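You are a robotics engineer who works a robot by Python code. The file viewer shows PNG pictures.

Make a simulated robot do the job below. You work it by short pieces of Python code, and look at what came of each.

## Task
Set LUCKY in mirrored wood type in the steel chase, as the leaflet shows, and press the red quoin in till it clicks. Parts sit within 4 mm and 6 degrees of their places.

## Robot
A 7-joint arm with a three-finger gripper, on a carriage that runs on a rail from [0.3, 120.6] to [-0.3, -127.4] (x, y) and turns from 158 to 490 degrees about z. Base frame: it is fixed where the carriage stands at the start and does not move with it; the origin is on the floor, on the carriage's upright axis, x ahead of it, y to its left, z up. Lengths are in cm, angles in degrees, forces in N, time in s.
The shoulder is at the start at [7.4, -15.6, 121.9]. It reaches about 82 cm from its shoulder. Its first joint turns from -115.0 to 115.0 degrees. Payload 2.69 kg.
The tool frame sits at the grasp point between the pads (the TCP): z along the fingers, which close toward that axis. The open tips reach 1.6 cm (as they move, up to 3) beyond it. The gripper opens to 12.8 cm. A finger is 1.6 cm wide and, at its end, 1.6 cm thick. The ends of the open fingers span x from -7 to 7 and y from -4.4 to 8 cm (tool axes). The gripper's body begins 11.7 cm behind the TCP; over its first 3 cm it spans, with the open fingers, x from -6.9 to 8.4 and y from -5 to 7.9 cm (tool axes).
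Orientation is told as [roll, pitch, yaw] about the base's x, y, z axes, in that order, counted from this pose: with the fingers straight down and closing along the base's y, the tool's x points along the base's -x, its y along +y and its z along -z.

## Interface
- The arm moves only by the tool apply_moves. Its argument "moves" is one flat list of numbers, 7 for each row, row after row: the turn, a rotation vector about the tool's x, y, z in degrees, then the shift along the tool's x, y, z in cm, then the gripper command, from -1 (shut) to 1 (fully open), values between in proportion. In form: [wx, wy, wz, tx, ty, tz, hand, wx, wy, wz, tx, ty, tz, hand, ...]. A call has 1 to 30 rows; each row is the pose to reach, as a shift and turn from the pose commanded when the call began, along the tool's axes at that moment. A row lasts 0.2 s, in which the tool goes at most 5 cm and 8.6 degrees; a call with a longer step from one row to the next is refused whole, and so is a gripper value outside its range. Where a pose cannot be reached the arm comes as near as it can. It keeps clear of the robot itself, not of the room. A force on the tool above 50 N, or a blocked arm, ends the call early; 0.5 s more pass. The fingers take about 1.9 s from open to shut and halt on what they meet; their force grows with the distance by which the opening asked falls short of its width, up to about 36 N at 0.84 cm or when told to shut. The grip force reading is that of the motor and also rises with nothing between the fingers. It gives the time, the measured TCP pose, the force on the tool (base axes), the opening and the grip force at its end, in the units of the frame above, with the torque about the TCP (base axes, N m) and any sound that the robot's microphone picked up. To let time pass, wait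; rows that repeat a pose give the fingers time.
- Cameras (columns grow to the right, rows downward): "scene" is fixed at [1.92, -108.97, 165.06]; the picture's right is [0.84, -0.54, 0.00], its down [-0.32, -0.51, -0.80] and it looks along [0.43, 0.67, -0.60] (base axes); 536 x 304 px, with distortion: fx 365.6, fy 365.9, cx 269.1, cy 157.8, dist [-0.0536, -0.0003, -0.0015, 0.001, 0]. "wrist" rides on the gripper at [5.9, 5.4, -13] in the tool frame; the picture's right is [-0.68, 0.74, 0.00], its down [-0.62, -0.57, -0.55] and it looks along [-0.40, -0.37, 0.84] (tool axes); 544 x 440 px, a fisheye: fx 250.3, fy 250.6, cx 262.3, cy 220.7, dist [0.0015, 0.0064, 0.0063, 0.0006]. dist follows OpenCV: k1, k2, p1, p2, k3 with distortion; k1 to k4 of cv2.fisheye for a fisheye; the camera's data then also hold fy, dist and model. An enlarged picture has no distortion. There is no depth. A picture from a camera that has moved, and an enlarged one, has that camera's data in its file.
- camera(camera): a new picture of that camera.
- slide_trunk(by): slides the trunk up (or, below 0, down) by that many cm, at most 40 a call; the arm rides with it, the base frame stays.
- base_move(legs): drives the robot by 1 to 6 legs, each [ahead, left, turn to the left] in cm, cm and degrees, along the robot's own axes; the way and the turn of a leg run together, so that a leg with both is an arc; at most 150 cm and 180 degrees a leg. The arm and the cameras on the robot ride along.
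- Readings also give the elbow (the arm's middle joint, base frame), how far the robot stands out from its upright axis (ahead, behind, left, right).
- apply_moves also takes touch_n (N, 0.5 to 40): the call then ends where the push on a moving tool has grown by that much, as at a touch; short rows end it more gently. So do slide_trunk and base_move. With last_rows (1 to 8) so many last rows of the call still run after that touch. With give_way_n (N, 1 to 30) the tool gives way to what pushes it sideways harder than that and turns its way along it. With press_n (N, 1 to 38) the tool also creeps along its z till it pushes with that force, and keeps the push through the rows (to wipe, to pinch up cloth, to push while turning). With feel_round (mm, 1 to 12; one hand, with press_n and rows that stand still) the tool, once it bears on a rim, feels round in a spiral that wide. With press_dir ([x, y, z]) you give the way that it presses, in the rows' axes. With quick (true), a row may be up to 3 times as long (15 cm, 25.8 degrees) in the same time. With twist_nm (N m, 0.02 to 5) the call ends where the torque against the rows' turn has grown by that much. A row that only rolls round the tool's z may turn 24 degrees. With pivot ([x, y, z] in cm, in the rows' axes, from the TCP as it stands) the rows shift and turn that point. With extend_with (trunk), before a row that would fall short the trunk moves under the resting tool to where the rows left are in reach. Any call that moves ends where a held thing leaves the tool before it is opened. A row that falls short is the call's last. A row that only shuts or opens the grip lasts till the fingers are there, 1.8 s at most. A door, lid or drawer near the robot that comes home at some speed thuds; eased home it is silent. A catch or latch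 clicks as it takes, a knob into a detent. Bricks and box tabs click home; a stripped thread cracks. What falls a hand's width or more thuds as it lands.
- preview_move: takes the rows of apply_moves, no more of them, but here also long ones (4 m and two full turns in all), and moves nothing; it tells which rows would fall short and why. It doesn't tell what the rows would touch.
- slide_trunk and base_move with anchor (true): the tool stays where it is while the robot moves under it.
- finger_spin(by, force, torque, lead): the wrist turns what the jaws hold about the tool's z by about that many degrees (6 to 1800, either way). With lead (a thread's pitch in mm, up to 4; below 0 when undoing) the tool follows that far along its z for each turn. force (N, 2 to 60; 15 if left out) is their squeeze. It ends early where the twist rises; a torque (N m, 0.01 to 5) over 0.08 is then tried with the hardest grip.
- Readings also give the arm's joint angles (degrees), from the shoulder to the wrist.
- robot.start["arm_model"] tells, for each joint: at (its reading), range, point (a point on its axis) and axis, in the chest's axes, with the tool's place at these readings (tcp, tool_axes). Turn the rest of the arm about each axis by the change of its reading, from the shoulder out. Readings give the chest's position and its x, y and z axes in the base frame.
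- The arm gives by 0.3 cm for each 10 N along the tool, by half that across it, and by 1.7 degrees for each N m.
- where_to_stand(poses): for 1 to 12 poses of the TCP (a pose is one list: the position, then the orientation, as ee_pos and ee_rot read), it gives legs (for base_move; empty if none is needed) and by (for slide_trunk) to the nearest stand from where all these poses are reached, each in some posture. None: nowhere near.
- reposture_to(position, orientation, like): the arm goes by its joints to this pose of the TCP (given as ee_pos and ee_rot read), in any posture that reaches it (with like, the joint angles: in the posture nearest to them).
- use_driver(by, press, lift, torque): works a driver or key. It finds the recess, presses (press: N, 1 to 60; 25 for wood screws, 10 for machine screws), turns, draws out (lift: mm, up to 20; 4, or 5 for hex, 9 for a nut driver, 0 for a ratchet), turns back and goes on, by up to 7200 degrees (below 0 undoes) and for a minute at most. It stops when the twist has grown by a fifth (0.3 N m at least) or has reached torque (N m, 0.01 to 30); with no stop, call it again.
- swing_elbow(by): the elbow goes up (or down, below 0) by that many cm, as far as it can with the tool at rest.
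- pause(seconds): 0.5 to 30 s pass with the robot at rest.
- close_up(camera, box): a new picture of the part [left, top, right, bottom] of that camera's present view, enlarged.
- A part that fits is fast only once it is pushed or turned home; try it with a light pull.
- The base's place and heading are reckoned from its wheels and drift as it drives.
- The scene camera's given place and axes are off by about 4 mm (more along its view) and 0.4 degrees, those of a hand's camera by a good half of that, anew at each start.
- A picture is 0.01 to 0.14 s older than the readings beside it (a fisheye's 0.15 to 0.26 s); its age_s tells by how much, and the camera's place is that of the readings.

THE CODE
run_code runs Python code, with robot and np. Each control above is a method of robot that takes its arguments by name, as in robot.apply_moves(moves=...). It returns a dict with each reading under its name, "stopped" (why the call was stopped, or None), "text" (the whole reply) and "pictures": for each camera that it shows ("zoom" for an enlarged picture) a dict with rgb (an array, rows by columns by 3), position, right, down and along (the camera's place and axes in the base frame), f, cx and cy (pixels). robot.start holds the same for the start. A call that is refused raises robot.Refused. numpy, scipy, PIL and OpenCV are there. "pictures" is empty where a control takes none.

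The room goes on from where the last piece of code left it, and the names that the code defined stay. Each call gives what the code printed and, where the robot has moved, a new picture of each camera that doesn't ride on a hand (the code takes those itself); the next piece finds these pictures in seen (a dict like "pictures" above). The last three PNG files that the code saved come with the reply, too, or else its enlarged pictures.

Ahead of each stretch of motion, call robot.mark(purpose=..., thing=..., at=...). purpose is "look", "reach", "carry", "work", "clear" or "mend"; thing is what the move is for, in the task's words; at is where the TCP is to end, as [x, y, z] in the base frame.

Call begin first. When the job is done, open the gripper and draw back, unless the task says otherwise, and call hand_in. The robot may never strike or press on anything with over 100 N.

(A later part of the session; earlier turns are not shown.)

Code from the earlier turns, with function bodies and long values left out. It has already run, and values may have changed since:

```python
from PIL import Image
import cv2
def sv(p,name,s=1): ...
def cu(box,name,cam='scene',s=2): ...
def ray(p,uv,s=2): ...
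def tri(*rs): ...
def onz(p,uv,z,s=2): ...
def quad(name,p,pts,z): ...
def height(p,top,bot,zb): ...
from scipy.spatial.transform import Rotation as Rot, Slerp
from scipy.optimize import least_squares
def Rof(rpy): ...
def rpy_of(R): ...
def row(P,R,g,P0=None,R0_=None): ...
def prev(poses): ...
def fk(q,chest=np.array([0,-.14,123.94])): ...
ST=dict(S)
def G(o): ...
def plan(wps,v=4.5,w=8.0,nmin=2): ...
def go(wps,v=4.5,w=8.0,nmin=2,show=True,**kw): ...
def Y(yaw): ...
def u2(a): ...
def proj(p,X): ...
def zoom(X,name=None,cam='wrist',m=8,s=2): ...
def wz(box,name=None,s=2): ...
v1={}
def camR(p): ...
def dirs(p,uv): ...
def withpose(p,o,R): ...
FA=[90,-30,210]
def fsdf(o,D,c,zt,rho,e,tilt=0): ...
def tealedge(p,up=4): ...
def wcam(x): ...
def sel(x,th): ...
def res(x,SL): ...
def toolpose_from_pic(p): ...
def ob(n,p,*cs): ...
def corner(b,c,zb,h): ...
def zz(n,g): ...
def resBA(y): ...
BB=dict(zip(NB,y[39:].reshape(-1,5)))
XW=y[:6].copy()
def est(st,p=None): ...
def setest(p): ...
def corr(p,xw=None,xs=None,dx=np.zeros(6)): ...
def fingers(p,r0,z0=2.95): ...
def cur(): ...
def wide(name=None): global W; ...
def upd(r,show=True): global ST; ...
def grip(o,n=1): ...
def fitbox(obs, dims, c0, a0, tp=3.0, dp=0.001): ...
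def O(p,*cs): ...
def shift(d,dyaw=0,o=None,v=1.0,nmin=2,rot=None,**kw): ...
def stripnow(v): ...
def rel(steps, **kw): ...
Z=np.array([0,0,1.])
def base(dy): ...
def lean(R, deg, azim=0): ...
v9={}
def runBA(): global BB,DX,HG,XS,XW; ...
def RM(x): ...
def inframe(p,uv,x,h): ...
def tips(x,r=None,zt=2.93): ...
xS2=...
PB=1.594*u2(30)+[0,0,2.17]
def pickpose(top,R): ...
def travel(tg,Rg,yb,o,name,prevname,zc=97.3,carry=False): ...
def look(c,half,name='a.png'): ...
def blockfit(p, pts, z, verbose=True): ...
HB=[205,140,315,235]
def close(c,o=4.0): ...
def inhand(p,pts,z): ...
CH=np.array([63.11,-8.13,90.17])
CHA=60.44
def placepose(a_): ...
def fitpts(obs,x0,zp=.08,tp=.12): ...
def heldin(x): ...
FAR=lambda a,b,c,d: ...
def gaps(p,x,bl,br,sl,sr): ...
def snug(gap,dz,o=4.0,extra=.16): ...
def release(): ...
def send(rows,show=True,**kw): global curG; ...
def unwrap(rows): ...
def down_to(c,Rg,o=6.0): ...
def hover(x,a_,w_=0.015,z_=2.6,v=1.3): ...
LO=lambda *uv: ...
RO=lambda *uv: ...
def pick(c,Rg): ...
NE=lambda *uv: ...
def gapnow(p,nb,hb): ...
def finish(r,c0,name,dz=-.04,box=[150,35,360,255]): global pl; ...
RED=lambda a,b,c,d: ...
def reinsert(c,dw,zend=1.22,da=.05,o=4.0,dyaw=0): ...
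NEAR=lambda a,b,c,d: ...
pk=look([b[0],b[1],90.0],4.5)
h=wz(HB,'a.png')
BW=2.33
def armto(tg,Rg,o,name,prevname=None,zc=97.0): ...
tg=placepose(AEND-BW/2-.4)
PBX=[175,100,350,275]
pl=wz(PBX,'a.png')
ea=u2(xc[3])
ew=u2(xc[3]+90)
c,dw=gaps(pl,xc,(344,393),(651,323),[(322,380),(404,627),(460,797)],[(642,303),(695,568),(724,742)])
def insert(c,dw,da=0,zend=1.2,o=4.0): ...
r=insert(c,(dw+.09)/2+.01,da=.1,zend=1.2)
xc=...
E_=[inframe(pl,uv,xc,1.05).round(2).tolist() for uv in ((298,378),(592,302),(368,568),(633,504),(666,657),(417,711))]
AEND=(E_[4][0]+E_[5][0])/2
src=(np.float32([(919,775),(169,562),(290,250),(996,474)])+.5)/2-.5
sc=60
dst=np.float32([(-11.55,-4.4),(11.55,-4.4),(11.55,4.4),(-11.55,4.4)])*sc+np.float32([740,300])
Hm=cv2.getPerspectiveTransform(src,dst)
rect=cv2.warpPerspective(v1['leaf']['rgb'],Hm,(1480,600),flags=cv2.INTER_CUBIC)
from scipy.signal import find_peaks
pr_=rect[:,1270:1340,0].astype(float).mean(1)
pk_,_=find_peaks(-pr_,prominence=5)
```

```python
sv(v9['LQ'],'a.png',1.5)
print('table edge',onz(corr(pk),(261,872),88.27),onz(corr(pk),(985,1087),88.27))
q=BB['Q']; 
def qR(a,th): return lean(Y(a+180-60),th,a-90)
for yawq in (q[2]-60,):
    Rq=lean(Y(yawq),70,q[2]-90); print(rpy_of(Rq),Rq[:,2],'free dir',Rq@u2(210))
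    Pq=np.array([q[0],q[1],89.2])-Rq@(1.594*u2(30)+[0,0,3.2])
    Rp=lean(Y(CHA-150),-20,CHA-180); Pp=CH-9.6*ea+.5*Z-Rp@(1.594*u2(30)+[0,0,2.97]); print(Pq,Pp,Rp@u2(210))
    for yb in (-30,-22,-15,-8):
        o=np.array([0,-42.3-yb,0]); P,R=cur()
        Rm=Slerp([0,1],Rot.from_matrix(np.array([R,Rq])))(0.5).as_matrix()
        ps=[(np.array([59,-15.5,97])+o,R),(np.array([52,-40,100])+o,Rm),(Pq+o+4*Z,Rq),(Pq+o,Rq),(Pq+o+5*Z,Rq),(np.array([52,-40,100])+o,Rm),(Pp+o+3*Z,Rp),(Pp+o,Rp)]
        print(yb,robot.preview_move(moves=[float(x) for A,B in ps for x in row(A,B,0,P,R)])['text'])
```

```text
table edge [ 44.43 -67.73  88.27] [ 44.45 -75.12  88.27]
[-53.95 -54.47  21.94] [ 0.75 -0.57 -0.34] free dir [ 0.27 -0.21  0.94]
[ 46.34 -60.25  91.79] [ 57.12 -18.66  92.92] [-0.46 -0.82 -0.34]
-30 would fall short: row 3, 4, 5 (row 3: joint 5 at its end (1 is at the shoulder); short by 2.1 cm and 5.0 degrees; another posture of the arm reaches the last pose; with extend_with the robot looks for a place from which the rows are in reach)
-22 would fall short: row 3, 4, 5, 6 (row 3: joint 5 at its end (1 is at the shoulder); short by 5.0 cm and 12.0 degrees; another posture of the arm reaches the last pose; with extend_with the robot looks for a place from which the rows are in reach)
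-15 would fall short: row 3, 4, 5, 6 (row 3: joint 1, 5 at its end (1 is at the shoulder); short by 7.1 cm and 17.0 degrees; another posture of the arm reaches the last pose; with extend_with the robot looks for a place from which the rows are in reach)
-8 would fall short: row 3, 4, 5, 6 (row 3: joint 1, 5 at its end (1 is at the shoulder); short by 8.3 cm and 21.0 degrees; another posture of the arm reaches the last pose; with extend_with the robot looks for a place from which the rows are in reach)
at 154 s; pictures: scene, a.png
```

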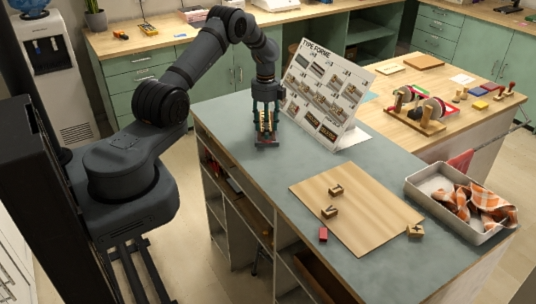

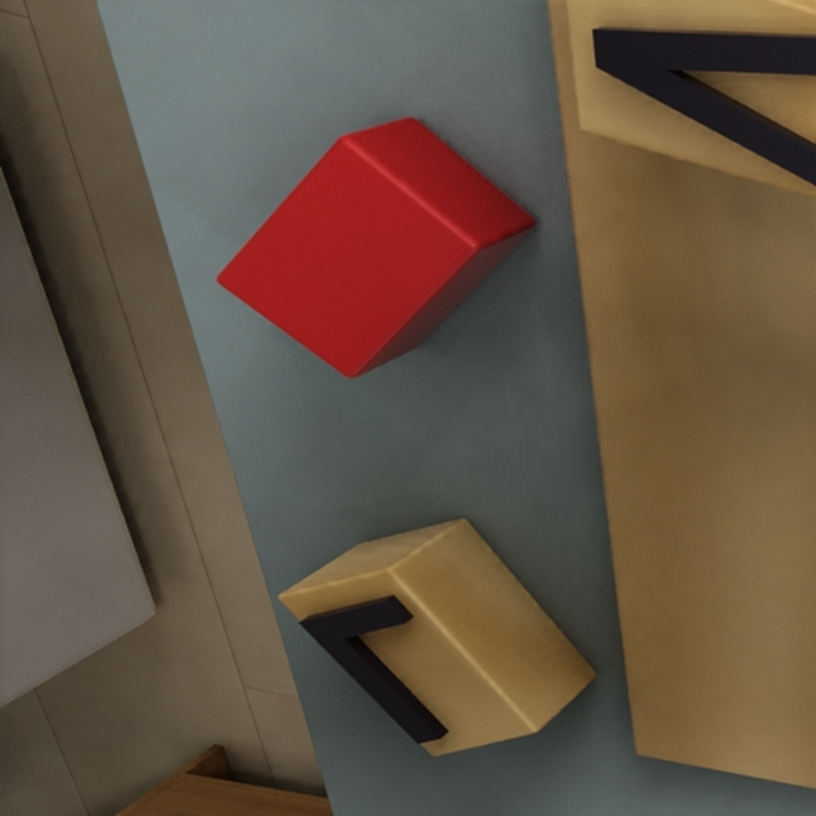

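```python
P,R=cur()
for dz in (0,-15,-28):
    for yb in (-70,-60,-50,-44,-36,-20,0):
        o=np.array([0,-42.3-yb,-dz])
        A0=np.array([59,min(-15.5,yb+28),97]); Pp2=np.array([Pp[0],min(Pp[1],yb+28),Pp[2]])
        Rm=Slerp([0,1],Rot.from_matrix(np.array([R,Rq])))(0.5).as_matrix(); M=(A0+Pq)/2+5*Z
        ps=[(A0+o,R),(M+o,Rm),(Pq+o+4*Z,Rq),(Pq+o,Rq),(Pq+o+5*Z,Rq),(M+o,Rm),(Pp2+o+3*Z,Rp),(Pp2+o,Rp)]
        print(dz,yb,robot.preview_move(moves=[float(x) for A,B in ps for x in row(A,B,0,P,R)])['text'][:140])
```

```text
0 -70 every row is in reach
0 -60 every row is in reach
0 -50 every row is in reach
0 -44 every row is in reach
0 -36 every row is in reach
0 -20 would fall short: row 3, 4, 5, 6 (row 3: the arm would meet the robot's body; short by 6.1 cm and 13.0 degrees; another posture of the arm r
0 0 every row is in reach
-15 -70 every row is in reach
-15 -60 every row is in reach
-15 -50 every row is in reach
-15 -44 every row is in reach
-15 -36 every row is in reach
-15 -20 would fall short: row 3, 4, 5 (row 3: joint 5 at its end (1 is at the shoulder); short by 3.3 cm and 8.0 degrees; another posture of the arm
-15 0 every row is in reach
-28 -70 would fall short: row 1 (row 1: the arm is stretched; short by 1.4 cm and 0.0 degrees; another posture of the arm reaches the last pose; wit
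-28 -60 would fall short: row 1 (row 1: the arm is stretched; short by 1.4 cm and 0.0 degrees; another posture of the arm reaches the last pose; wit
-28 -50 would fall short: row 1 (row 1: the arm is stretched; short by 1.4 cm and 0.0 degrees; another posture of the arm reaches the last pose; wit
-28 -44 would fall short: row 1 (row 1: the arm is stretched; short by 1.4 cm and 0.0 degrees; another posture of the arm reaches the last pose; wit
-28 -36 every row is in reach
-28 -20 every row is in reach
-28 0 every row is in reach
at 154 s; pictures: scene
```

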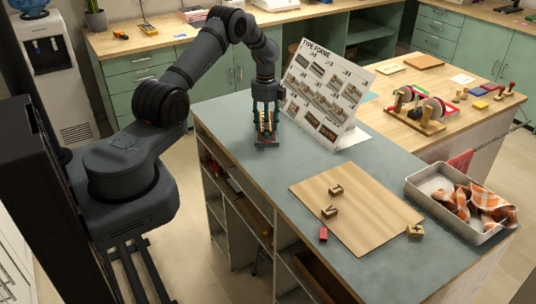

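```python
Rg=RM(xS2)@Y(-60); tg=pickpose(xS2[:3]+[.15,-.1,0],Rg); print(tg,rpy_of(Rg))
travel(tg,Rg,-67,6.0,'second star block','L block',zc=97)
pk=look(xS2[:3]-.3*Z,4.5)
```

```text
[ 69.18 -76.36  92.46] [ -0.79   8.42 -95.06]
time_s: 160.6 | ee_pos: [68.75, -77.0, 97.18] | ee_rot: [-0.7, 8.3, -95.6] | ft_force: [0.0, -0.3, 0.1] | moment: [-0.03, -0.06, 0.01] | opening: 5.85 | gripper_force: 0.0 | joint angles: [6.5, 10.7, 63.2, 57.2, -11.1, 73.0, 55.5] | robot x, y, heading: [-0.42, -67.14, 1.6] | chest position: [-0.27, -67.01, 123.9]
  EST [ 68.8  -77.12  97.28] [ -0.67   8.31 -95.64]
at 161 s; pictures: scene, a.png
```

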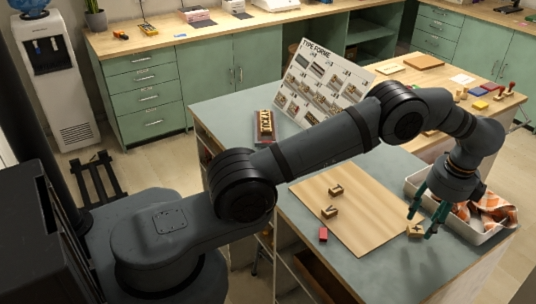

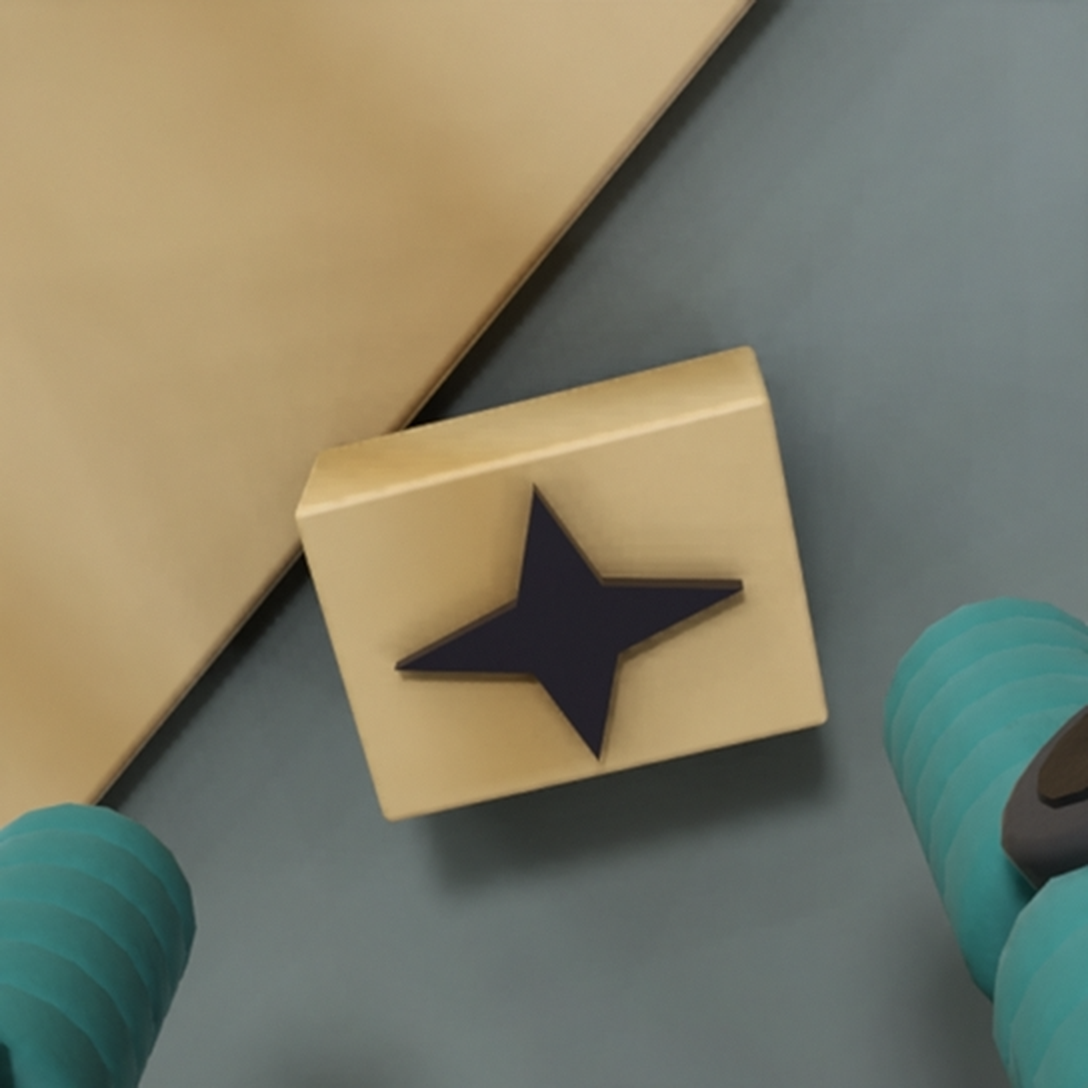

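```python
def tiltfit(p,pts,x):
    X=np.array([inframe(p,uv,x,0) for uv in pts]); l=(X[1]-X[0]+X[2]-X[3])/2; w_=(X[0]-X[3]+X[1]-X[2])/2
    a1=np.degrees(np.arctan2(l[1],l[0])); a2=np.degrees(np.arctan2(-w_[0],w_[1])); print(X.mean(0),np.linalg.norm(l),np.linalg.norm(w_),a1,a2)
    return x[:3]+RM(x)@X.mean(0),RM(x)@Rot.from_euler('z',(2*a1+a2)/3,degrees=True).as_matrix()
print(fitbox(O(pk,(-1,1,1,294,515),(1,1,1,771,398),(1,-1,1,829,721),(-1,-1,1,386,823),(-1,1,0,318,451),(1,1,0,752,344)),np.array([3.95,2.76,2.0]),xS2[:3],-35,tp=20))
c,Rb=tiltfit(pk,[(294,515),(771,398),(829,721),(386,823)],xS2)
Rg=Rb@Y(-60)
def down_to(c,Rg,o=6.0):
    tg=pickpose(c,Rg); P,R=cur()
    go([(tg-2.0*Rg[:,2],Rg,o),(tg,Rg,o)],v=1.8,show=False); assert ST['stopped'] is None,ST['text']
    P,R=cur(); print('target',tg,'block in tool',R.T@(c-P)-PB,rpy_of(R))
pick(c,Rg)
h=wz(HB,'a.png')
```

```text
rms px 0.62
[ 70.09 -74.74  90.47 -35.07   8.01   4.93   3.95   2.76   2.  ]
[0.17 0.03 0.  ] 3.9703457306625265 2.722154312814516 0.10941215899277773 -0.03936119072001228
target [ 69.18 -76.34  92.44] block in tool [ 0.21 -0.12 -0.03] [ -0.69   8.34 -95.18]
corr [-0.1   0.21  0.07]
time_s: 162.9 | ee_pos: [69.09, -76.2, 92.41] | ee_rot: [-0.6, 8.4, -95.2] | ft_force: [0.9, 0.3, 0.7] | moment: [0.01, 0.0, 0.02] | opening: 4.79 | gripper_force: 27.3 | joint angles: [5.5, 10.8, 69.2, 56.0, -8.6, 67.0, 56.9] | joints allow a turn about the tool's z of: [120.0, -230.0] | robot x, y, heading: [-0.42, -67.16, 1.6] | chest position: [-0.19, -67.24, 123.83]
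  EST [ 69.11 -76.32  92.5 ] [ -0.61   8.34 -95.18]
at 163 s; pictures: scene, a.png
```

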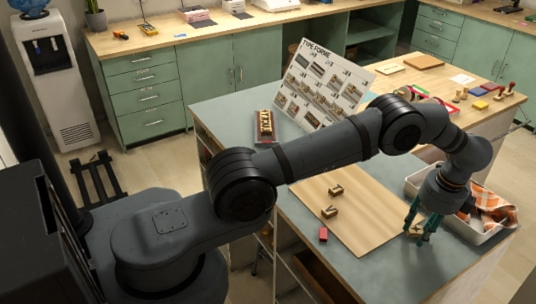

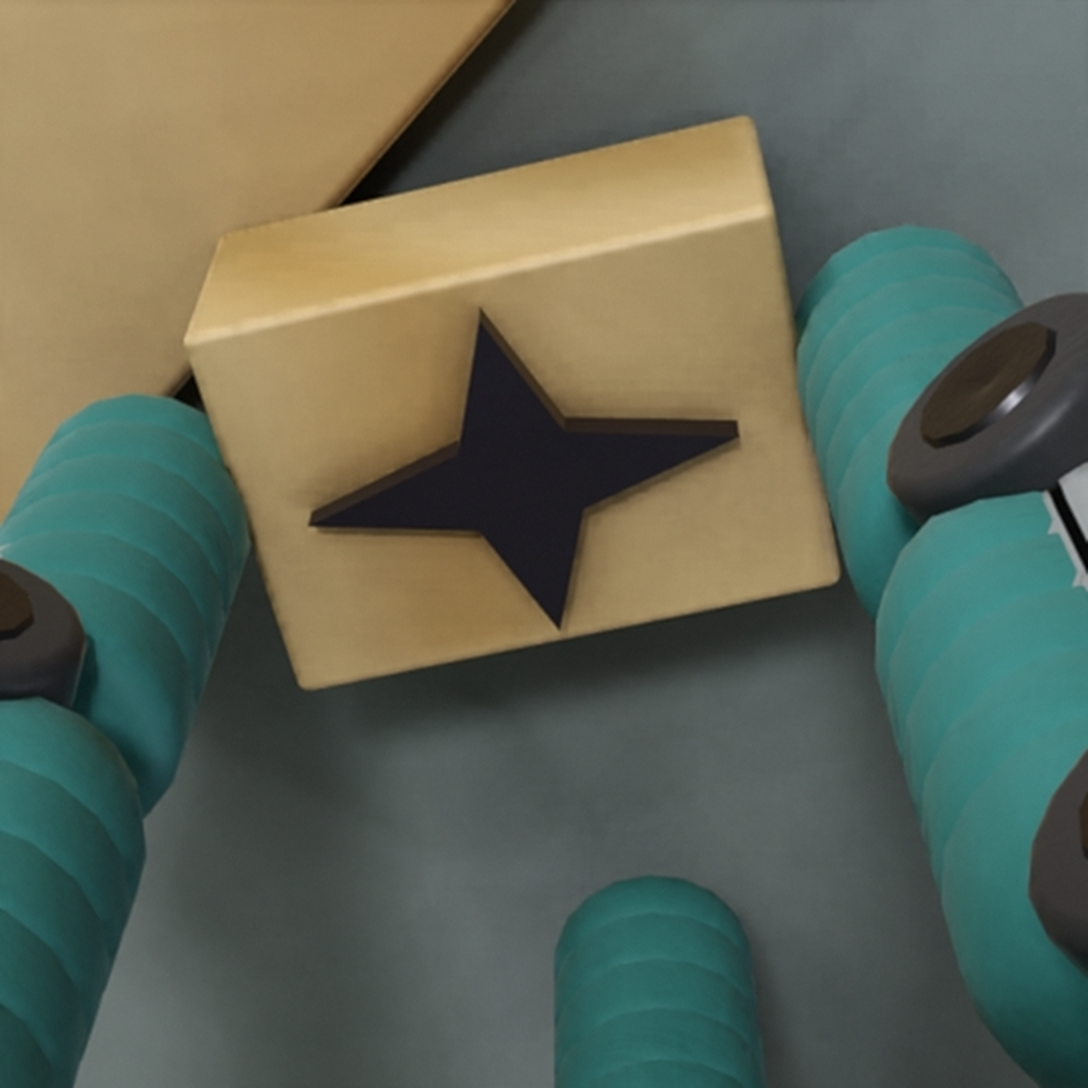

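```python
def toolbox(p,cs,dims,x0=None,R0b=None):
    o,Rc=wcam(XW); q=withpose(p,o,Rc); Rb0=Y(-60).T if R0b is None else R0b
    def Rb(x): return Rb0@Rot.from_rotvec(np.radians(x[3:6])).as_matrix()
    def rf(x): return np.concatenate([proj(q,x[:3]+Rb(x)@np.array([c[0]*dims[0]/2,c[1]*dims[1]/2,(c[2]-1)*dims[2]]))[0]-((np.array(c[3:])+.5)/2-.5) for c in cs]+[[x[4]/.4]])
    f=least_squares(rf,np.r_[PB if x0 is None else x0,0,0,0]); print((f.x-np.r_[PB,0,0,0]),np.sqrt(np.mean(f.fun**2))); return f.x[:3],Rb(f.x)
six=lambda *u:[(*s,*q) for s,q in zip([(-1,1,1),(1,1,1),(1,-1,1),(-1,-1,1),(-1,1,0),(1,1,0)],u)]
toolbox(h,six((181,326),(771,194),(833,576),(299,682),(225,228),(751,105)),[3.945,2.75,2.0])
toolbox(h,six((183,329),(773,198),(840,590),(304,698),(224,231),(751,112)),[3.945,2.84,2.0])
HELD=toolbox(h,six((182,343),(774,209),(841,582),(301,691),(222,235),(751,114)),[3.945,2.75,2.0])
BW=2.76
tg=placepose(AEND-BW/2-.4)
travel(tg,Y(CHA-150),-45,None,'second star block',None,zc=96.8,carry=True)
pl=wz(PBX,'a.png')
```

```text
[-0.07 -0.02  0.11  0.57 -0.51  0.11] 1.109385116607044
[-0.12 -0.04  0.08  0.31 -0.18  0.04] 0.5765450122069719
[-0.13 -0.05  0.05  2.05 -0.24  0.26] 0.6613635044766933
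time_s: 168.9 | ee_pos: [58.65, -15.24, 96.88] | ee_rot: [-0.1, 0.0, -89.1] | ft_force: [-0.2, 0.2, -0.5] | moment: [-0.01, 0.02, -0.03] | opening: 4.79 | gripper_force: 27.3 | joint angles: [-30.9, 5.7, 53.5, 79.5, -14.5, 55.0, 101.8] | robot x, y, heading: [-0.12, -44.61, 1.8] | chest position: [-0.22, -44.54, 123.94]
  EST [ 58.63 -15.37  96.86] [ -0.1    0.01 -89.19]
at 169 s; pictures: scene, a.png
```

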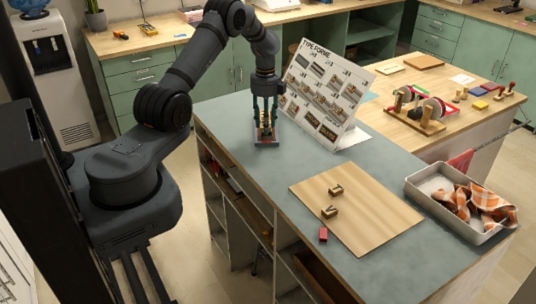

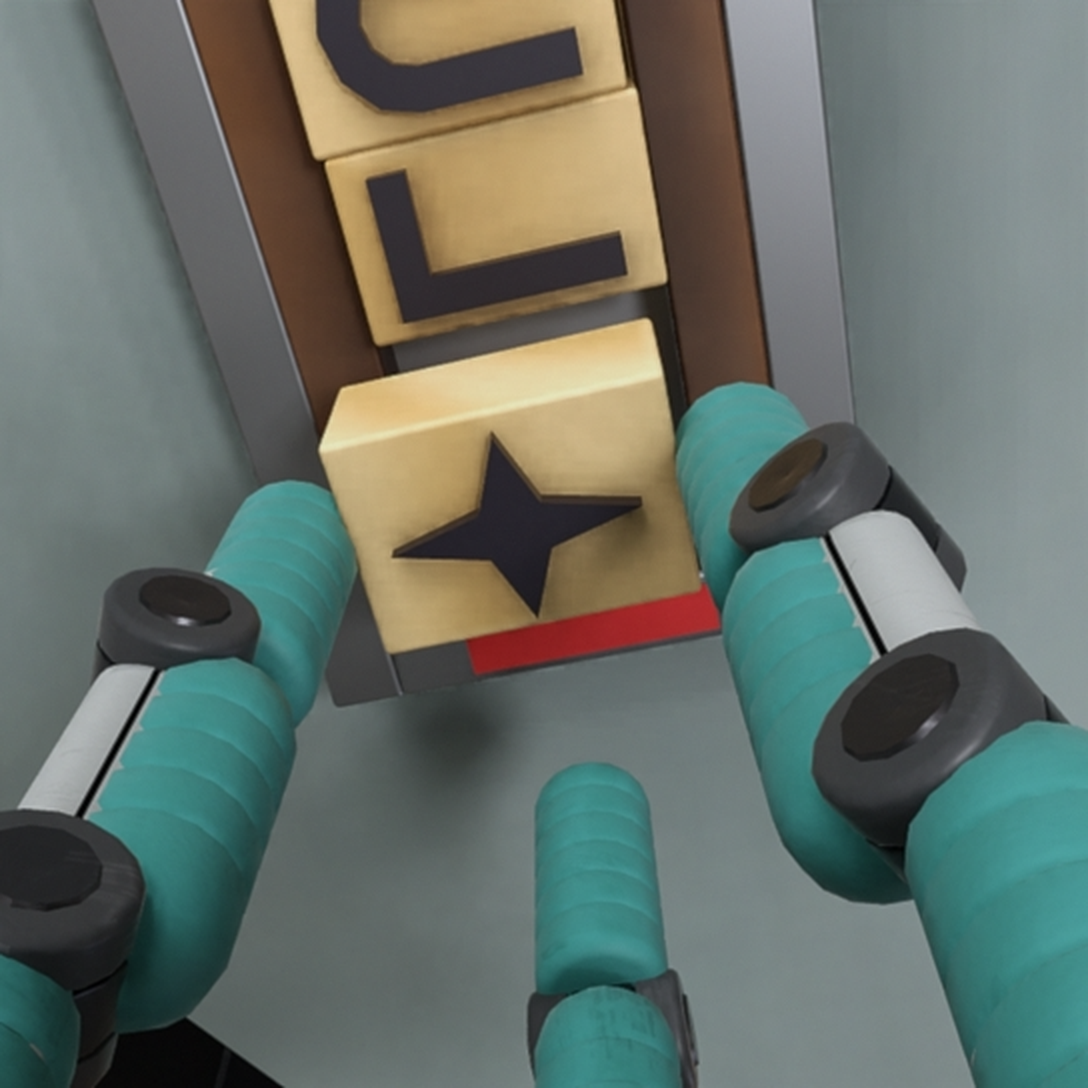

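```python
HELD=(HELD[0],Y(-60).T@Rot.from_rotvec(np.radians([1.7,0,.15])).as_matrix())
xc=fitpts(O(pl,*NE((377,347),(667,282)),*LO((92,0),(260,484)),*RO((814,0),(856,423)),(-11.53,4.39,0,334,708),(-11.53,3.22,0,405,695),(-11.40,1.97,.02,474,676)),np.r_[xc[:2],90.25,CHA])
hover(xc,AEND-BW/2-.35,w_=0,z_=2.55); print(tips(xc))
pl=wz(PBX,'a.png'); zs_=cu([240,118,290,148],'b.png')
```

```text
res px [-0.1  0.6 -0.4 -1.   0.7 -0.4  0.6 -0.1 -0.5 -0.1  1.2 -0.7] 
  chase [63.15 -8.01 90.23 60.32  0.    0.04]
held top centre [-7.17  0.27  4.41] rot [ 0.09 -1.7   0.64]
[0.4, -0.8, 0.7]
held top centre [-7.31 -0.09  2.64] rot [ 0.25 -0.23  0.06]
[[ -7.19  -2.83   1.91]
 [ -7.18   2.71   1.93]
 [-11.98  -0.05   2.04]]
at 170 s; pictures: scene, a.png, b.png
```

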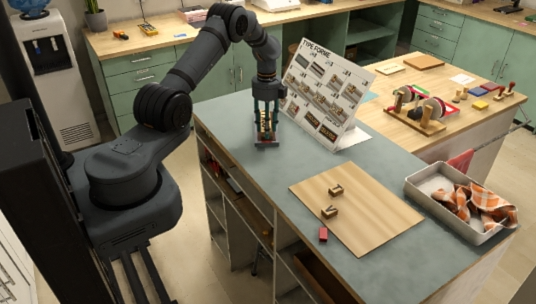

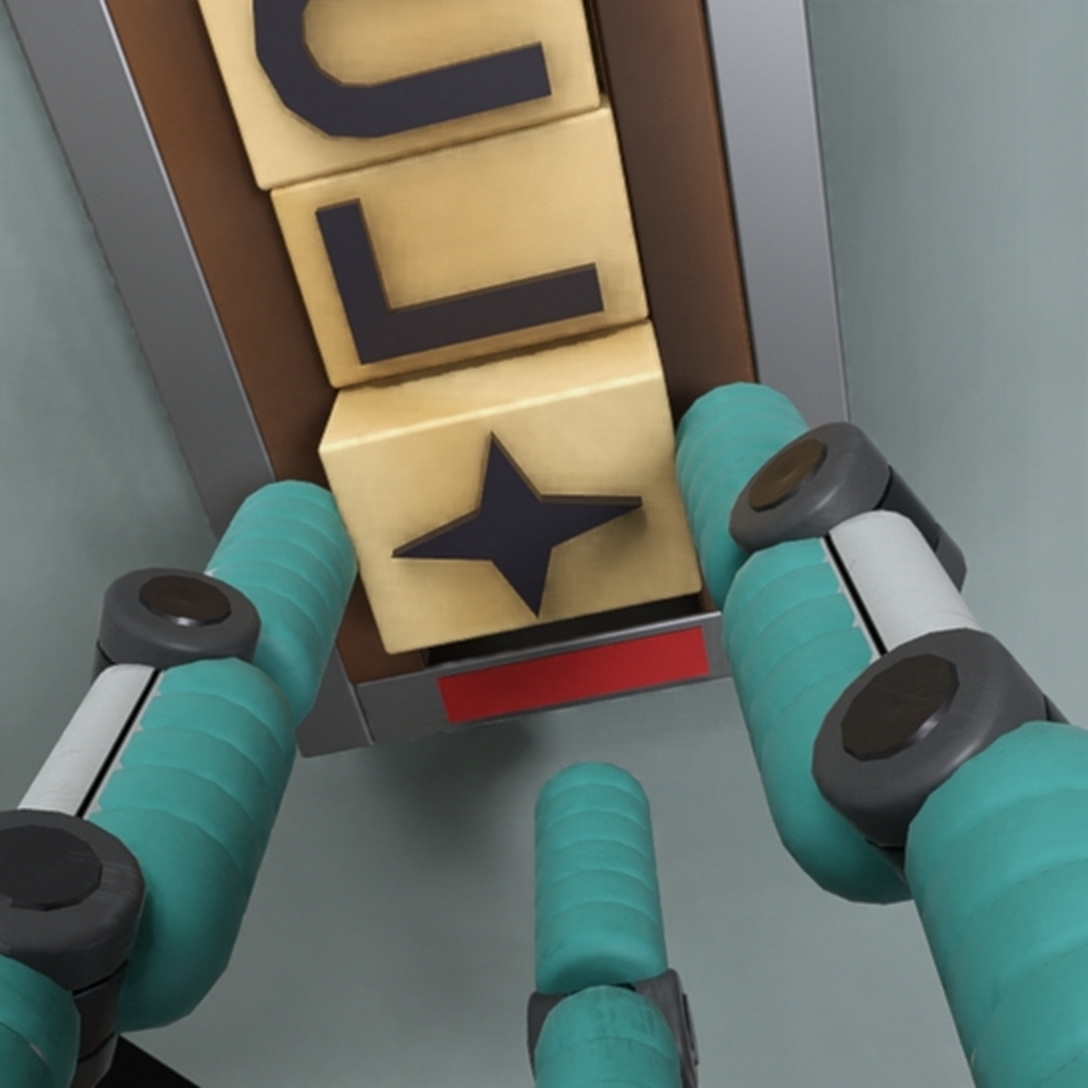

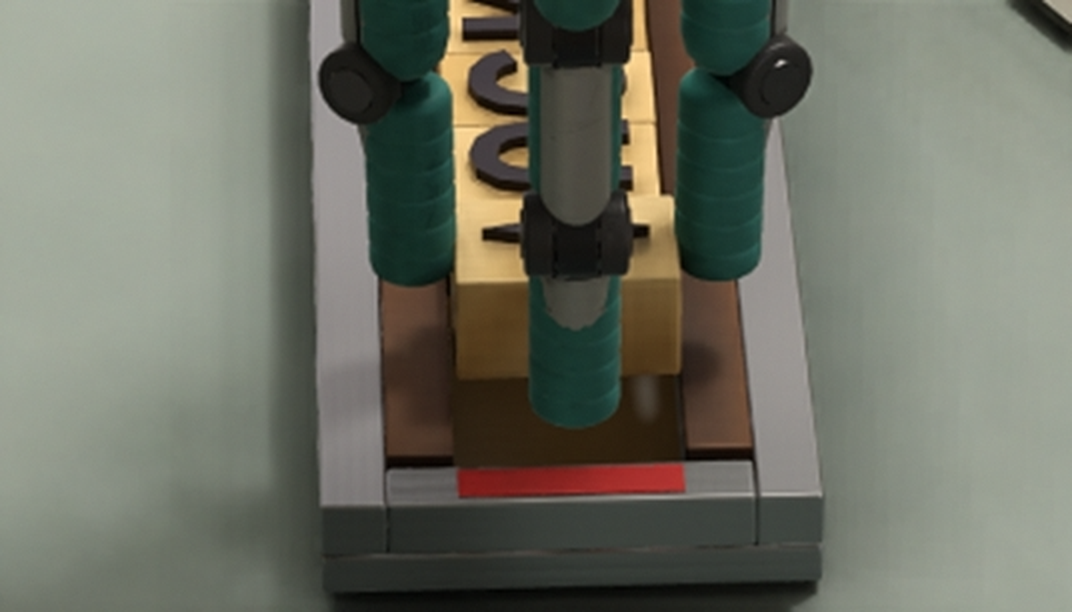

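```python
xc=fitpts(O(pl,*NE((334,389),(649,316)),*LO((11,0),(216,547)),*RO((803,0),(849,421)),(-11.53,4.39,0,302,758),(-11.53,3.22,0,377,743),*RED((437,678),(703,627),(709,675),(450,724))),np.r_[xc[:2],90.25,CHA])
ea=u2(xc[3]); ew=u2(xc[3]+90)
c,dw=gaps(pl,xc,(340,388),(651,318),[(421,651),(427,671)],[(703,595),(705,613)])
assert abs(dw-.055)<.1
r=insert(c,(dw+.055)/2,da=0,zend=1.2)
pl=wz(PBX,'a.png')
```

```text
res px [-0.4  1.  -1.7  1.7  1.3 -0.4 -0.1  0.1 -1.3  0.7 -0.1  0.1 -0.5 -0.2  0.7 -0.5  0.4 -0.3] 
  chase [63.11 -8.12 90.09 60.16 -0.01  0.02]
held top centre [-7.19 -0.08  2.77] rot [ 0.26 -0.21  0.22]
bottom corners [-5.809, 1.893, 0.77] [-5.799, -2.058, 0.77] 
strip L [[-9.936, 2.016], [-10.279, 2.019]] strip R [[-9.928, -2.108], [-10.218, -2.092]]
dw 0.037
time_s: 171.4 | ee_pos: [58.86, -15.48, 93.52] | ee_rot: [-0.9, -1.1, -89.7] | ft_force: [-0.5, 0.1, -0.6] | moment: [-0.01, -0.02, 0.0] | opening: 4.79 | gripper_force: 27.6 | joint angles: [-31.0, 5.6, 59.3, 75.9, -15.1, 53.8, 103.4] | joints allow a turn about the tool's z of: [70.0, -280.0] | robot x, y, heading: [-0.12, -44.57, 1.8] | chest position: [-0.2, -44.52, 123.94]
  EST [ 58.86 -15.57  93.51] [ -0.9   -1.17 -89.65]
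held top centre [-7.17 -0.03  1.16] rot [ 0.21 -0.27  0.33]
at 171 s; pictures: scene, a.png
```

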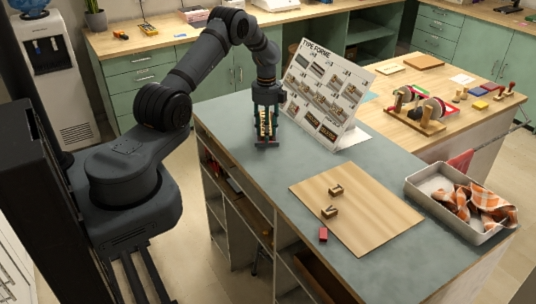

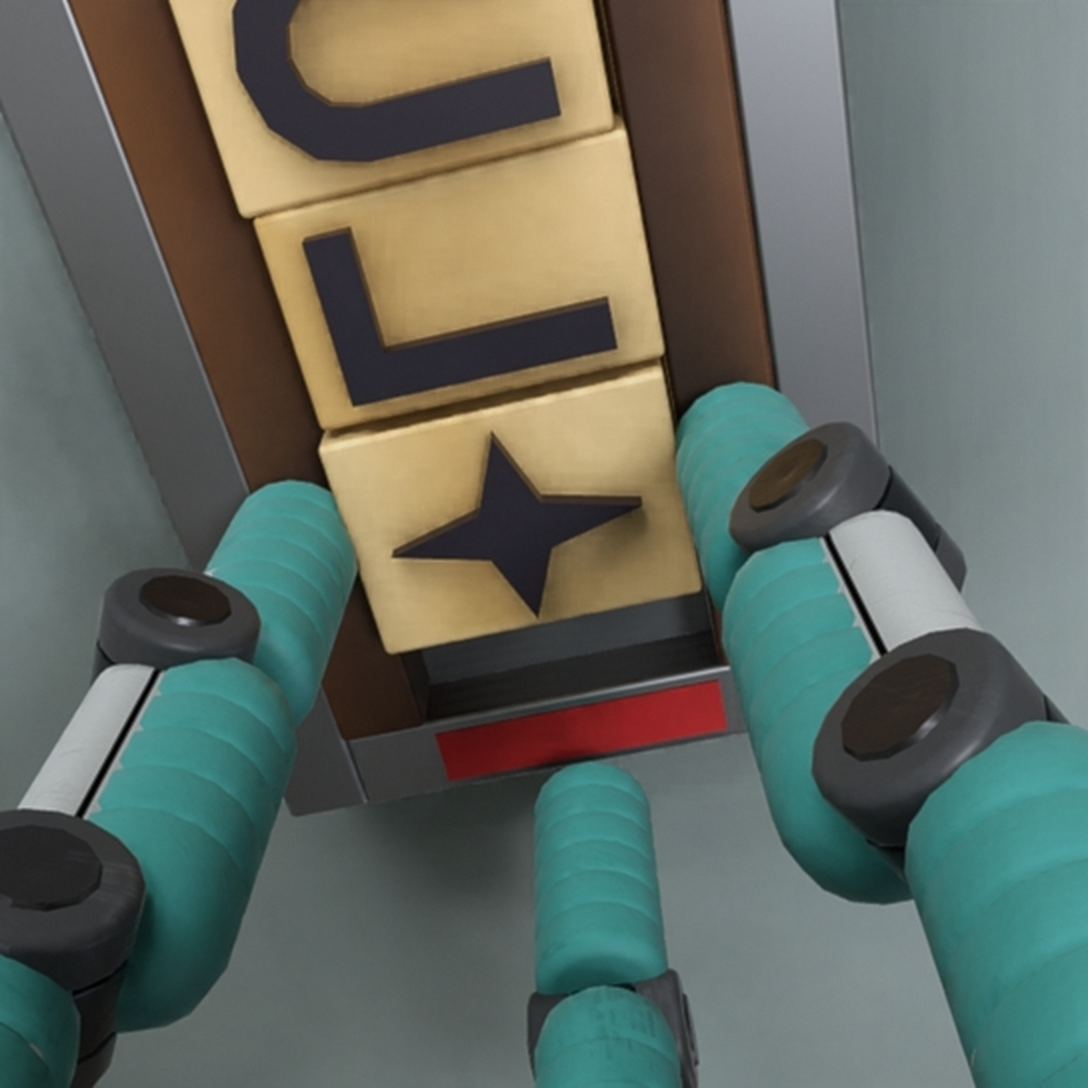

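```python
robot.mark(purpose='clear',thing='second star block',at=[float(v) for v in cur()[0]+3*Z]); release()
pl=wz([160,70,365,275],'a.png')
```

```text
at 172 s; pictures: scene, a.png
```

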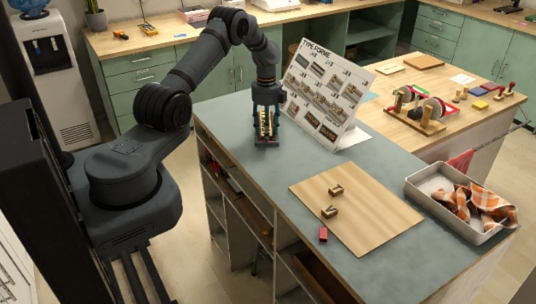

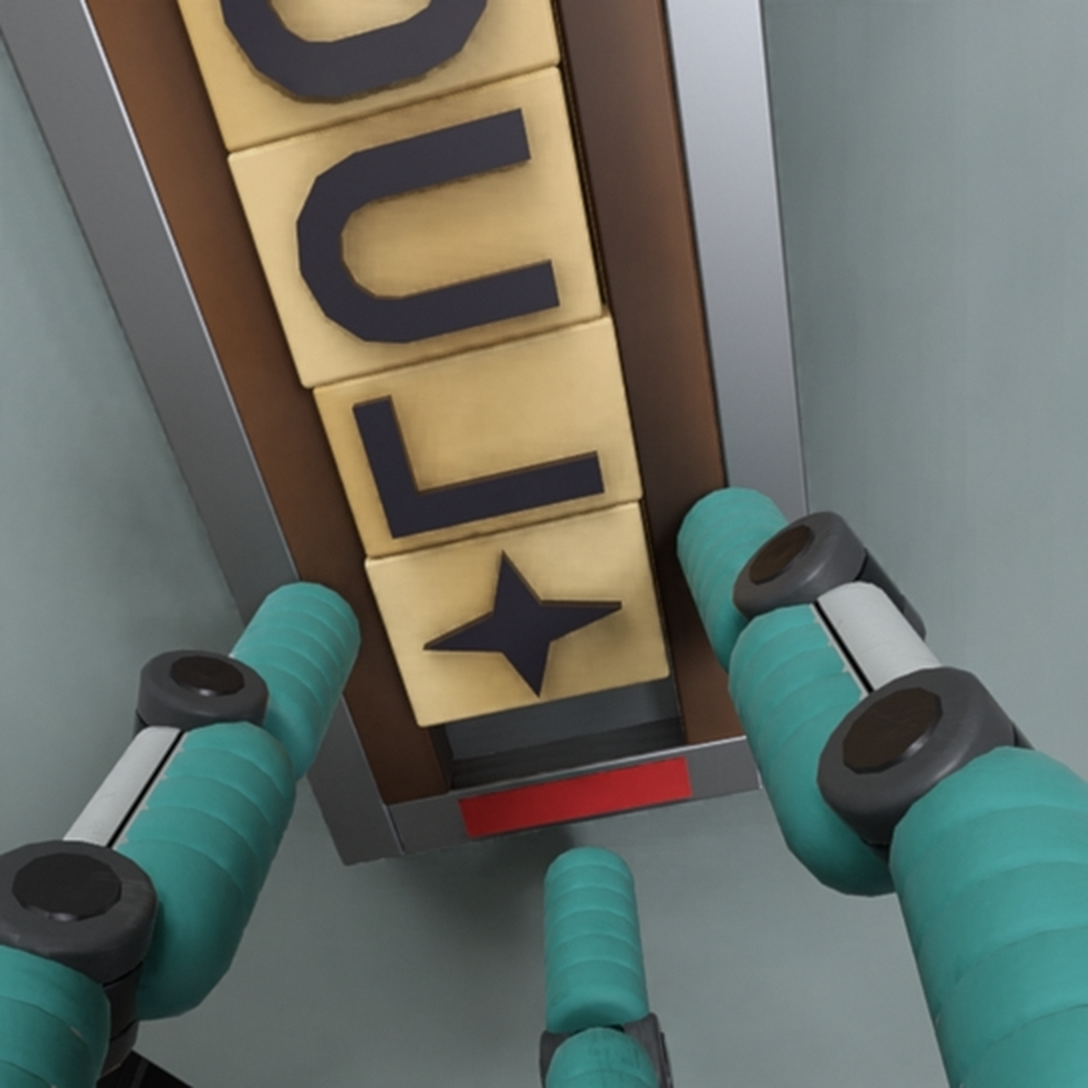

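```python
xc=fitpts(O(pl,*LO((0,33),(246,620)),*RO((760,0),(809,513)),(-11.53,4.39,0,345,867),(-11.53,3.22,0,408,854),(-11.53,-3.22,0,761,791),*RED((458,799),(686,756),(692,797),(469,839))),np.r_[xc[:2],90.2,CHA])
E_=[inframe(pl,uv,xc,1.05).round(2).tolist() for uv in ((313,390),(610,315),(364,563),(640,501),(669,676),(419,728))]; print(E_); AEND=(E_[4][0]+E_[5][0])/2
ZTAB=88.27; PT=1.594*u2(30)+[0,0,2.97]
qc=np.array([q[0]+.1,q[1]-.12,ZTAB]); qa=q[2]
Rq=lean(Y(qa-60),70,qa-90); fq=u2(qa-90)
Pq=qc-.365*fq+.85*Z-Rq@PT
P,R=cur(); sl=Slerp([0,1],Rot.from_matrix(np.array([R,Rq])))
wps=[(np.r_[P[:2],96.0],R,None),(np.array([52,-38,100.5]),sl(.5).as_matrix(),5.9),(Pq+4.0*Z-1.0*fq,Rq,5.9)]
rows=plan(wps,v=4,w=6); print(len(rows),robot.preview_move(moves=[float(x) for r_ in rows for x in r_])['text'])
def sweep(rows):
    P,R=cur()
    for r_ in rows:
        Pi=P+R@np.array(r_[3:6]); Ri=R@Rot.from_rotvec(np.radians(r_[:3])).as_matrix()
        print(Pi,'tips z',np.array([(Pi+Ri@(3.75*u2(a)+[0,0,2.95]))[2] for a in FA]),'cam',Pi+Ri@(11*u2(42.5)+[0,0,-13]),'wrist',Pi-28*Ri[:,2])
sweep(rows[1::2])
```

```text
res px [ 0.9 -1.4 -0.  -1.2 -0.4 -0.1 -1.   0.6  0.6 -1.   0.5  0.7 -0.1  0.5  0.3 -0.3  1.  -0.6] 
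  chase [63.11 -8.17 90.2  60.38 -0.03 -0.03]
[[-3.34, 1.91, 1.05], [-3.3, -2.03, 1.05], [-5.73, 1.99, 1.05], [-5.71, -1.99, 1.05], [-8.46, -1.96, 1.05], [-8.49, 1.98, 1.05]]
19 every row is in reach
[ 58.74 -15.95  96.86] tips z [93.9  93.68 94.18] cam [ 65.67  -6.42 109.16] wrist [ 58.76 -13.78 124.78]
[ 57.62 -19.61  98.64] tips z [95.78 95.02 96.49] cam [ 62.58  -7.46 109.49] wrist [ 56.16 -13.4  125.9 ]
[ 55.71 -25.84  99.77] tips z [97.01 95.84 98.26] cam [ 58.41 -11.63 108.75] wrist [ 52.24 -15.99 125.75]
[ 53.57 -32.82 100.36] tips z [97.66 96.25 99.54] cam [ 53.82 -17.2  107.14] wrist [ 47.64 -19.9  124.48]
[ 51.76 -38.78 100.49] tips z [ 97.84  96.36 100.4 ] cam [ 49.47 -22.48 104.84] wrist [ 43.03 -23.49 122.26]
[ 50.2  -43.97 100.13] tips z [ 97.49  96.13 100.76] cam [ 45.4  -27.73 101.92] wrist [ 38.46 -27.12 119.16]
[ 48.66 -49.11  99.22] tips z [ 96.56  95.48 100.54] cam [ 41.49 -33.69  98.44] wrist [ 33.82 -31.6  115.26]
[ 47.14 -54.22  97.77] tips z [95.07 94.44 99.72] cam [ 37.85 -40.32  94.53] wrist [ 29.28 -36.95 110.69]
[ 45.81 -58.7   96.06] tips z [93.3  93.18 98.48] cam [ 34.94 -46.68  90.82] wrist [ 25.43 -42.41 106.22]
at 172 s; pictures: scene
```

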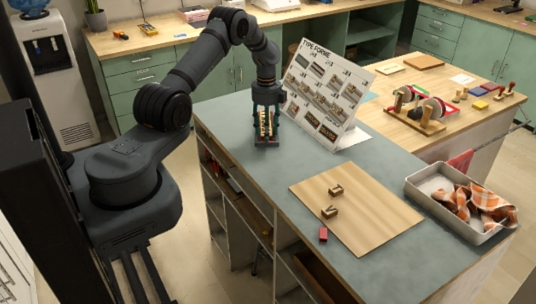

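```python
robot.mark(purpose='reach',thing='red quoin',at=[float(v) for v in Pq])
send(rows)
wide('a.png'); pk=look(qc+.7*Z,4.5,'b.png'); zq3=cu([295,205,350,255],'c.png')
```

```text
time_s: 178.0 | ee_pos: [45.19, -59.62, 95.99] | ee_rot: [-54.7, -54.3, 22.1] | ft_force: [-0.2, 0.1, -0.9] | moment: [-0.02, 0.0, 0.02] | opening: 5.86 | gripper_force: 0.0 | joint angles: [69.8, -118.7, 77.9, 132.7, -127.0, 87.6, 156.0] | joints allow a turn about the tool's z of: [30.0, -350.0] | robot x, y, heading: [-0.12, -44.57, 1.8] | chest position: [-0.25, -44.5, 124.79]
  EST [ 45.1  -59.59  96.05] [-54.69 -54.29  22.15]
at 178 s; pictures: scene, a.png, b.png, c.png
```

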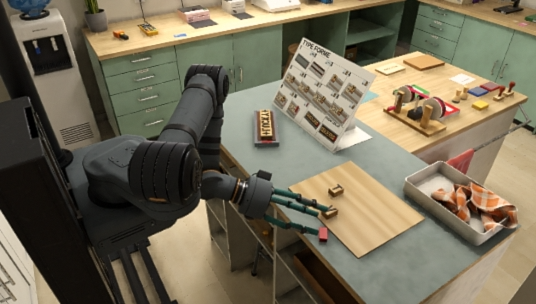

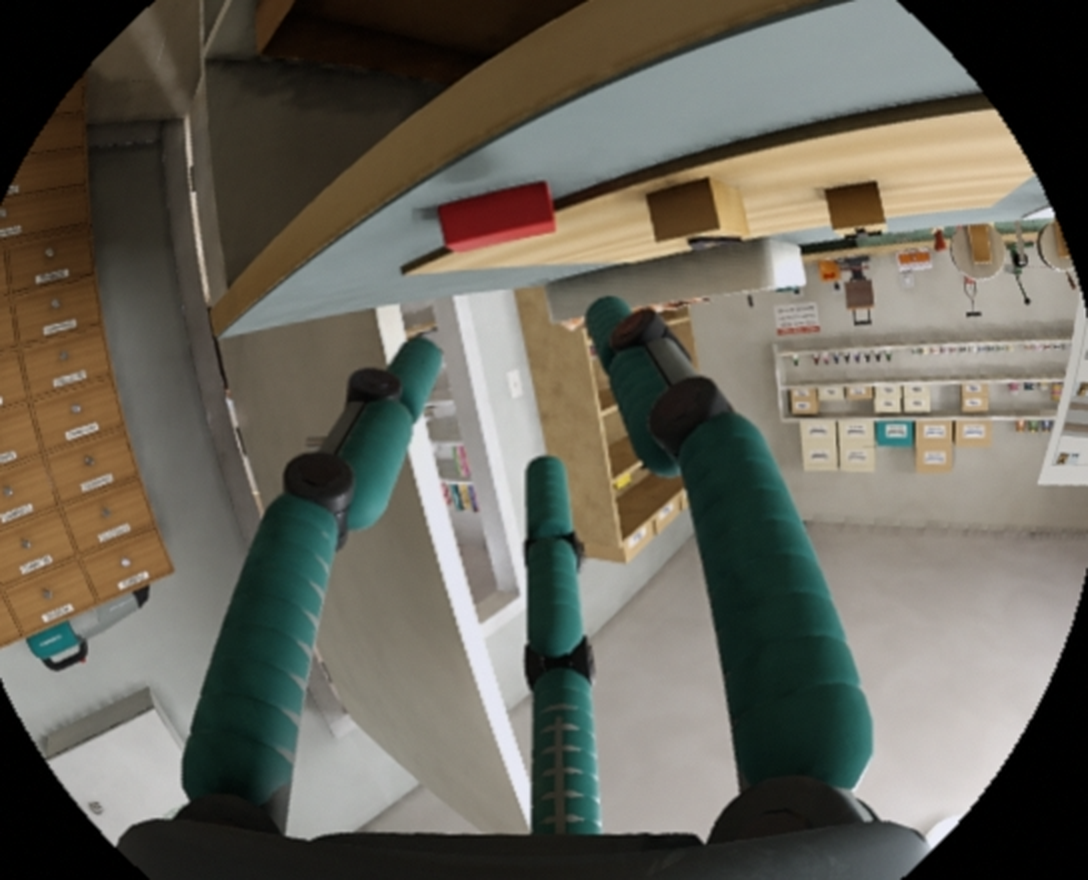

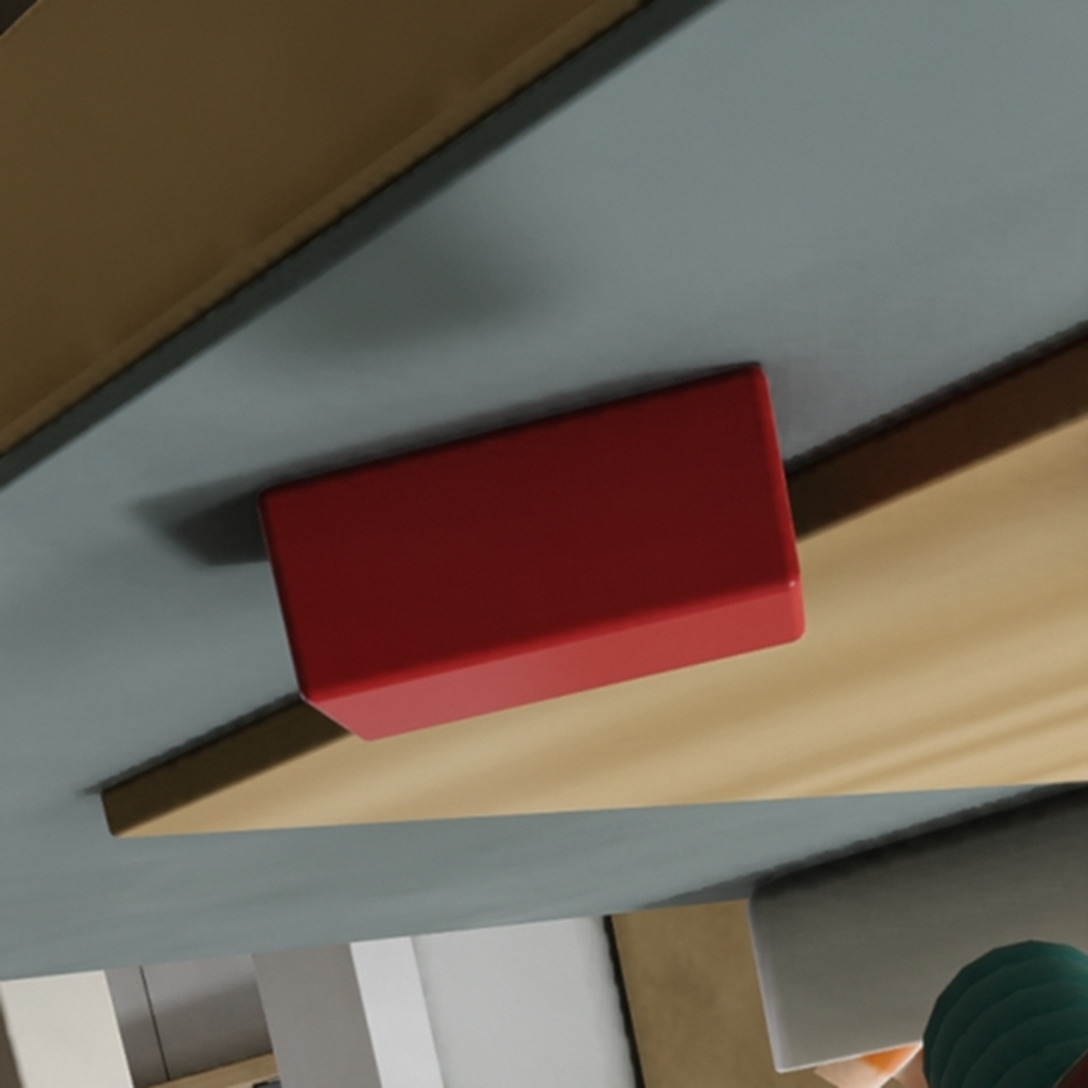

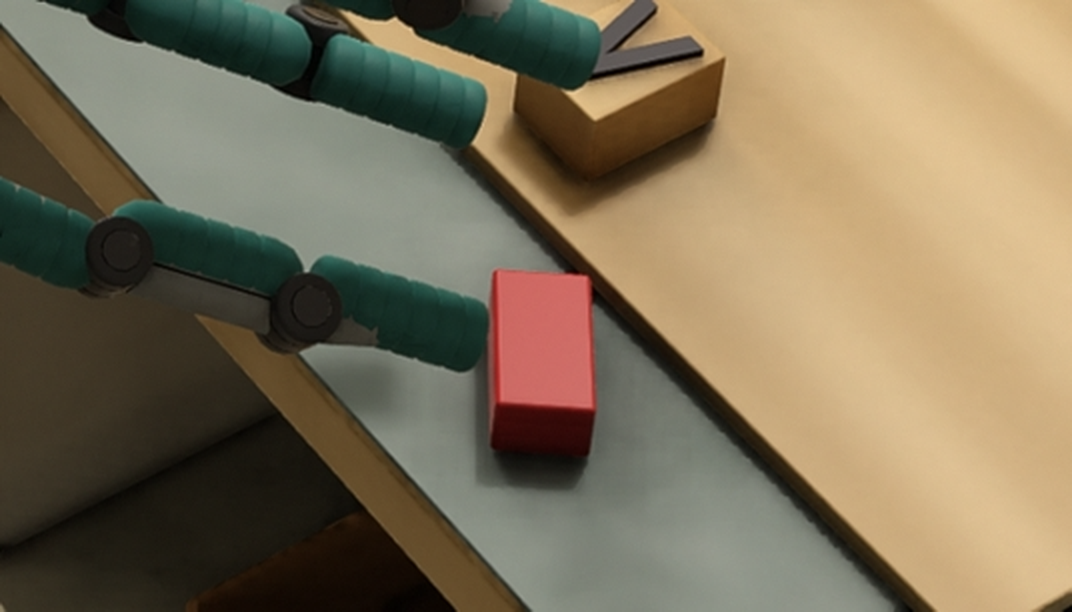

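```python
oq=O(pk,(-1,1,0,257,493),(1,1,0,766,360),(-1,1,1,301,701),(1,1,1,802,579),(-1,-1,1,366,744),(1,-1,1,807,638))
xq=fitbox(oq,np.array([3.95,2.17,1.52]),qc+1.5*Z,qa,tp=.2,dp=np.array([.003,.02,.1])); print(xq)
os_=O(zq3,(-1,1,1,494,404),(-1,-1,1,597,409),(1,-1,1,592,275),(1,1,1,493,269),(-1,-1,0,589,458))
xq2=fitbox(oq+os_,np.array([3.95,2.17,1.52]),qc+1.5*Z,qa,tp=.2,dp=np.array([.03,.1,.1])); print(xq2)
P,R=cur(); print([(proj(corr(zq3),P+R@(3.73*u2(a)+[0,0,2.95]))[0]*2+.5).round() for a in FA])
```

```text
rms px 0.64
[ 48.25 -61.72  89.68  53.    -0.23   0.14   3.95   2.18   1.52]
Traceback (most recent call last):
  File "code98", line 5, in <module>
    xq2=fitbox(oq+os_,np.array([3.95,2.17,1.52]),qc+1.5*Z,qa,tp=.2,dp=np.array([.03,.1,.1])); print(xq2)
  File "code21", line 7, in fitbox
    cc={id(p):corr(p) for p,_ in obs}
              ~~~~^^^
  File "code18", line 17, in corr
    if p['cam']=='scene':
       ~^^^^^^^
KeyError: 'cam'
at 178 s; pictures: none, as the robot has not moved
```

```python
zq3=dict(zq3); zq3['cam']='scene'
os_=O(zq3,(-1,1,1,494,404),(-1,-1,1,597,409),(1,-1,1,592,275),(1,1,1,493,269),(-1,-1,0,589,458))
xq2=fitbox(oq+os_,np.array([3.95,2.17,1.52]),qc+1.5*Z,qa,tp=.2,dp=np.array([.03,.1,.1])); print(xq2)
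P,R=cur(); im=np.array(Image.fromarray(zq3['rgb']).resize((1072,612),Image.LANCZOS))
for a in FA:
    for uv in proj(corr(zq3),np.array([P+R@(3.73*u2(a)+.79*u2(t)+[0,0,2.95-.15]) for t in range(0,360,12)])): cv2.circle(im,(int(uv[0]*2+1),int(uv[1]*2+1)),1,(255,255,0),-1)
Image.fromarray(im).save('a.png')
```

```text
rms px 0.83
[ 48.27 -61.73  89.68  52.57  -0.11   0.27   3.95   2.23   1.52]
at 178 s; pictures: a.png
```

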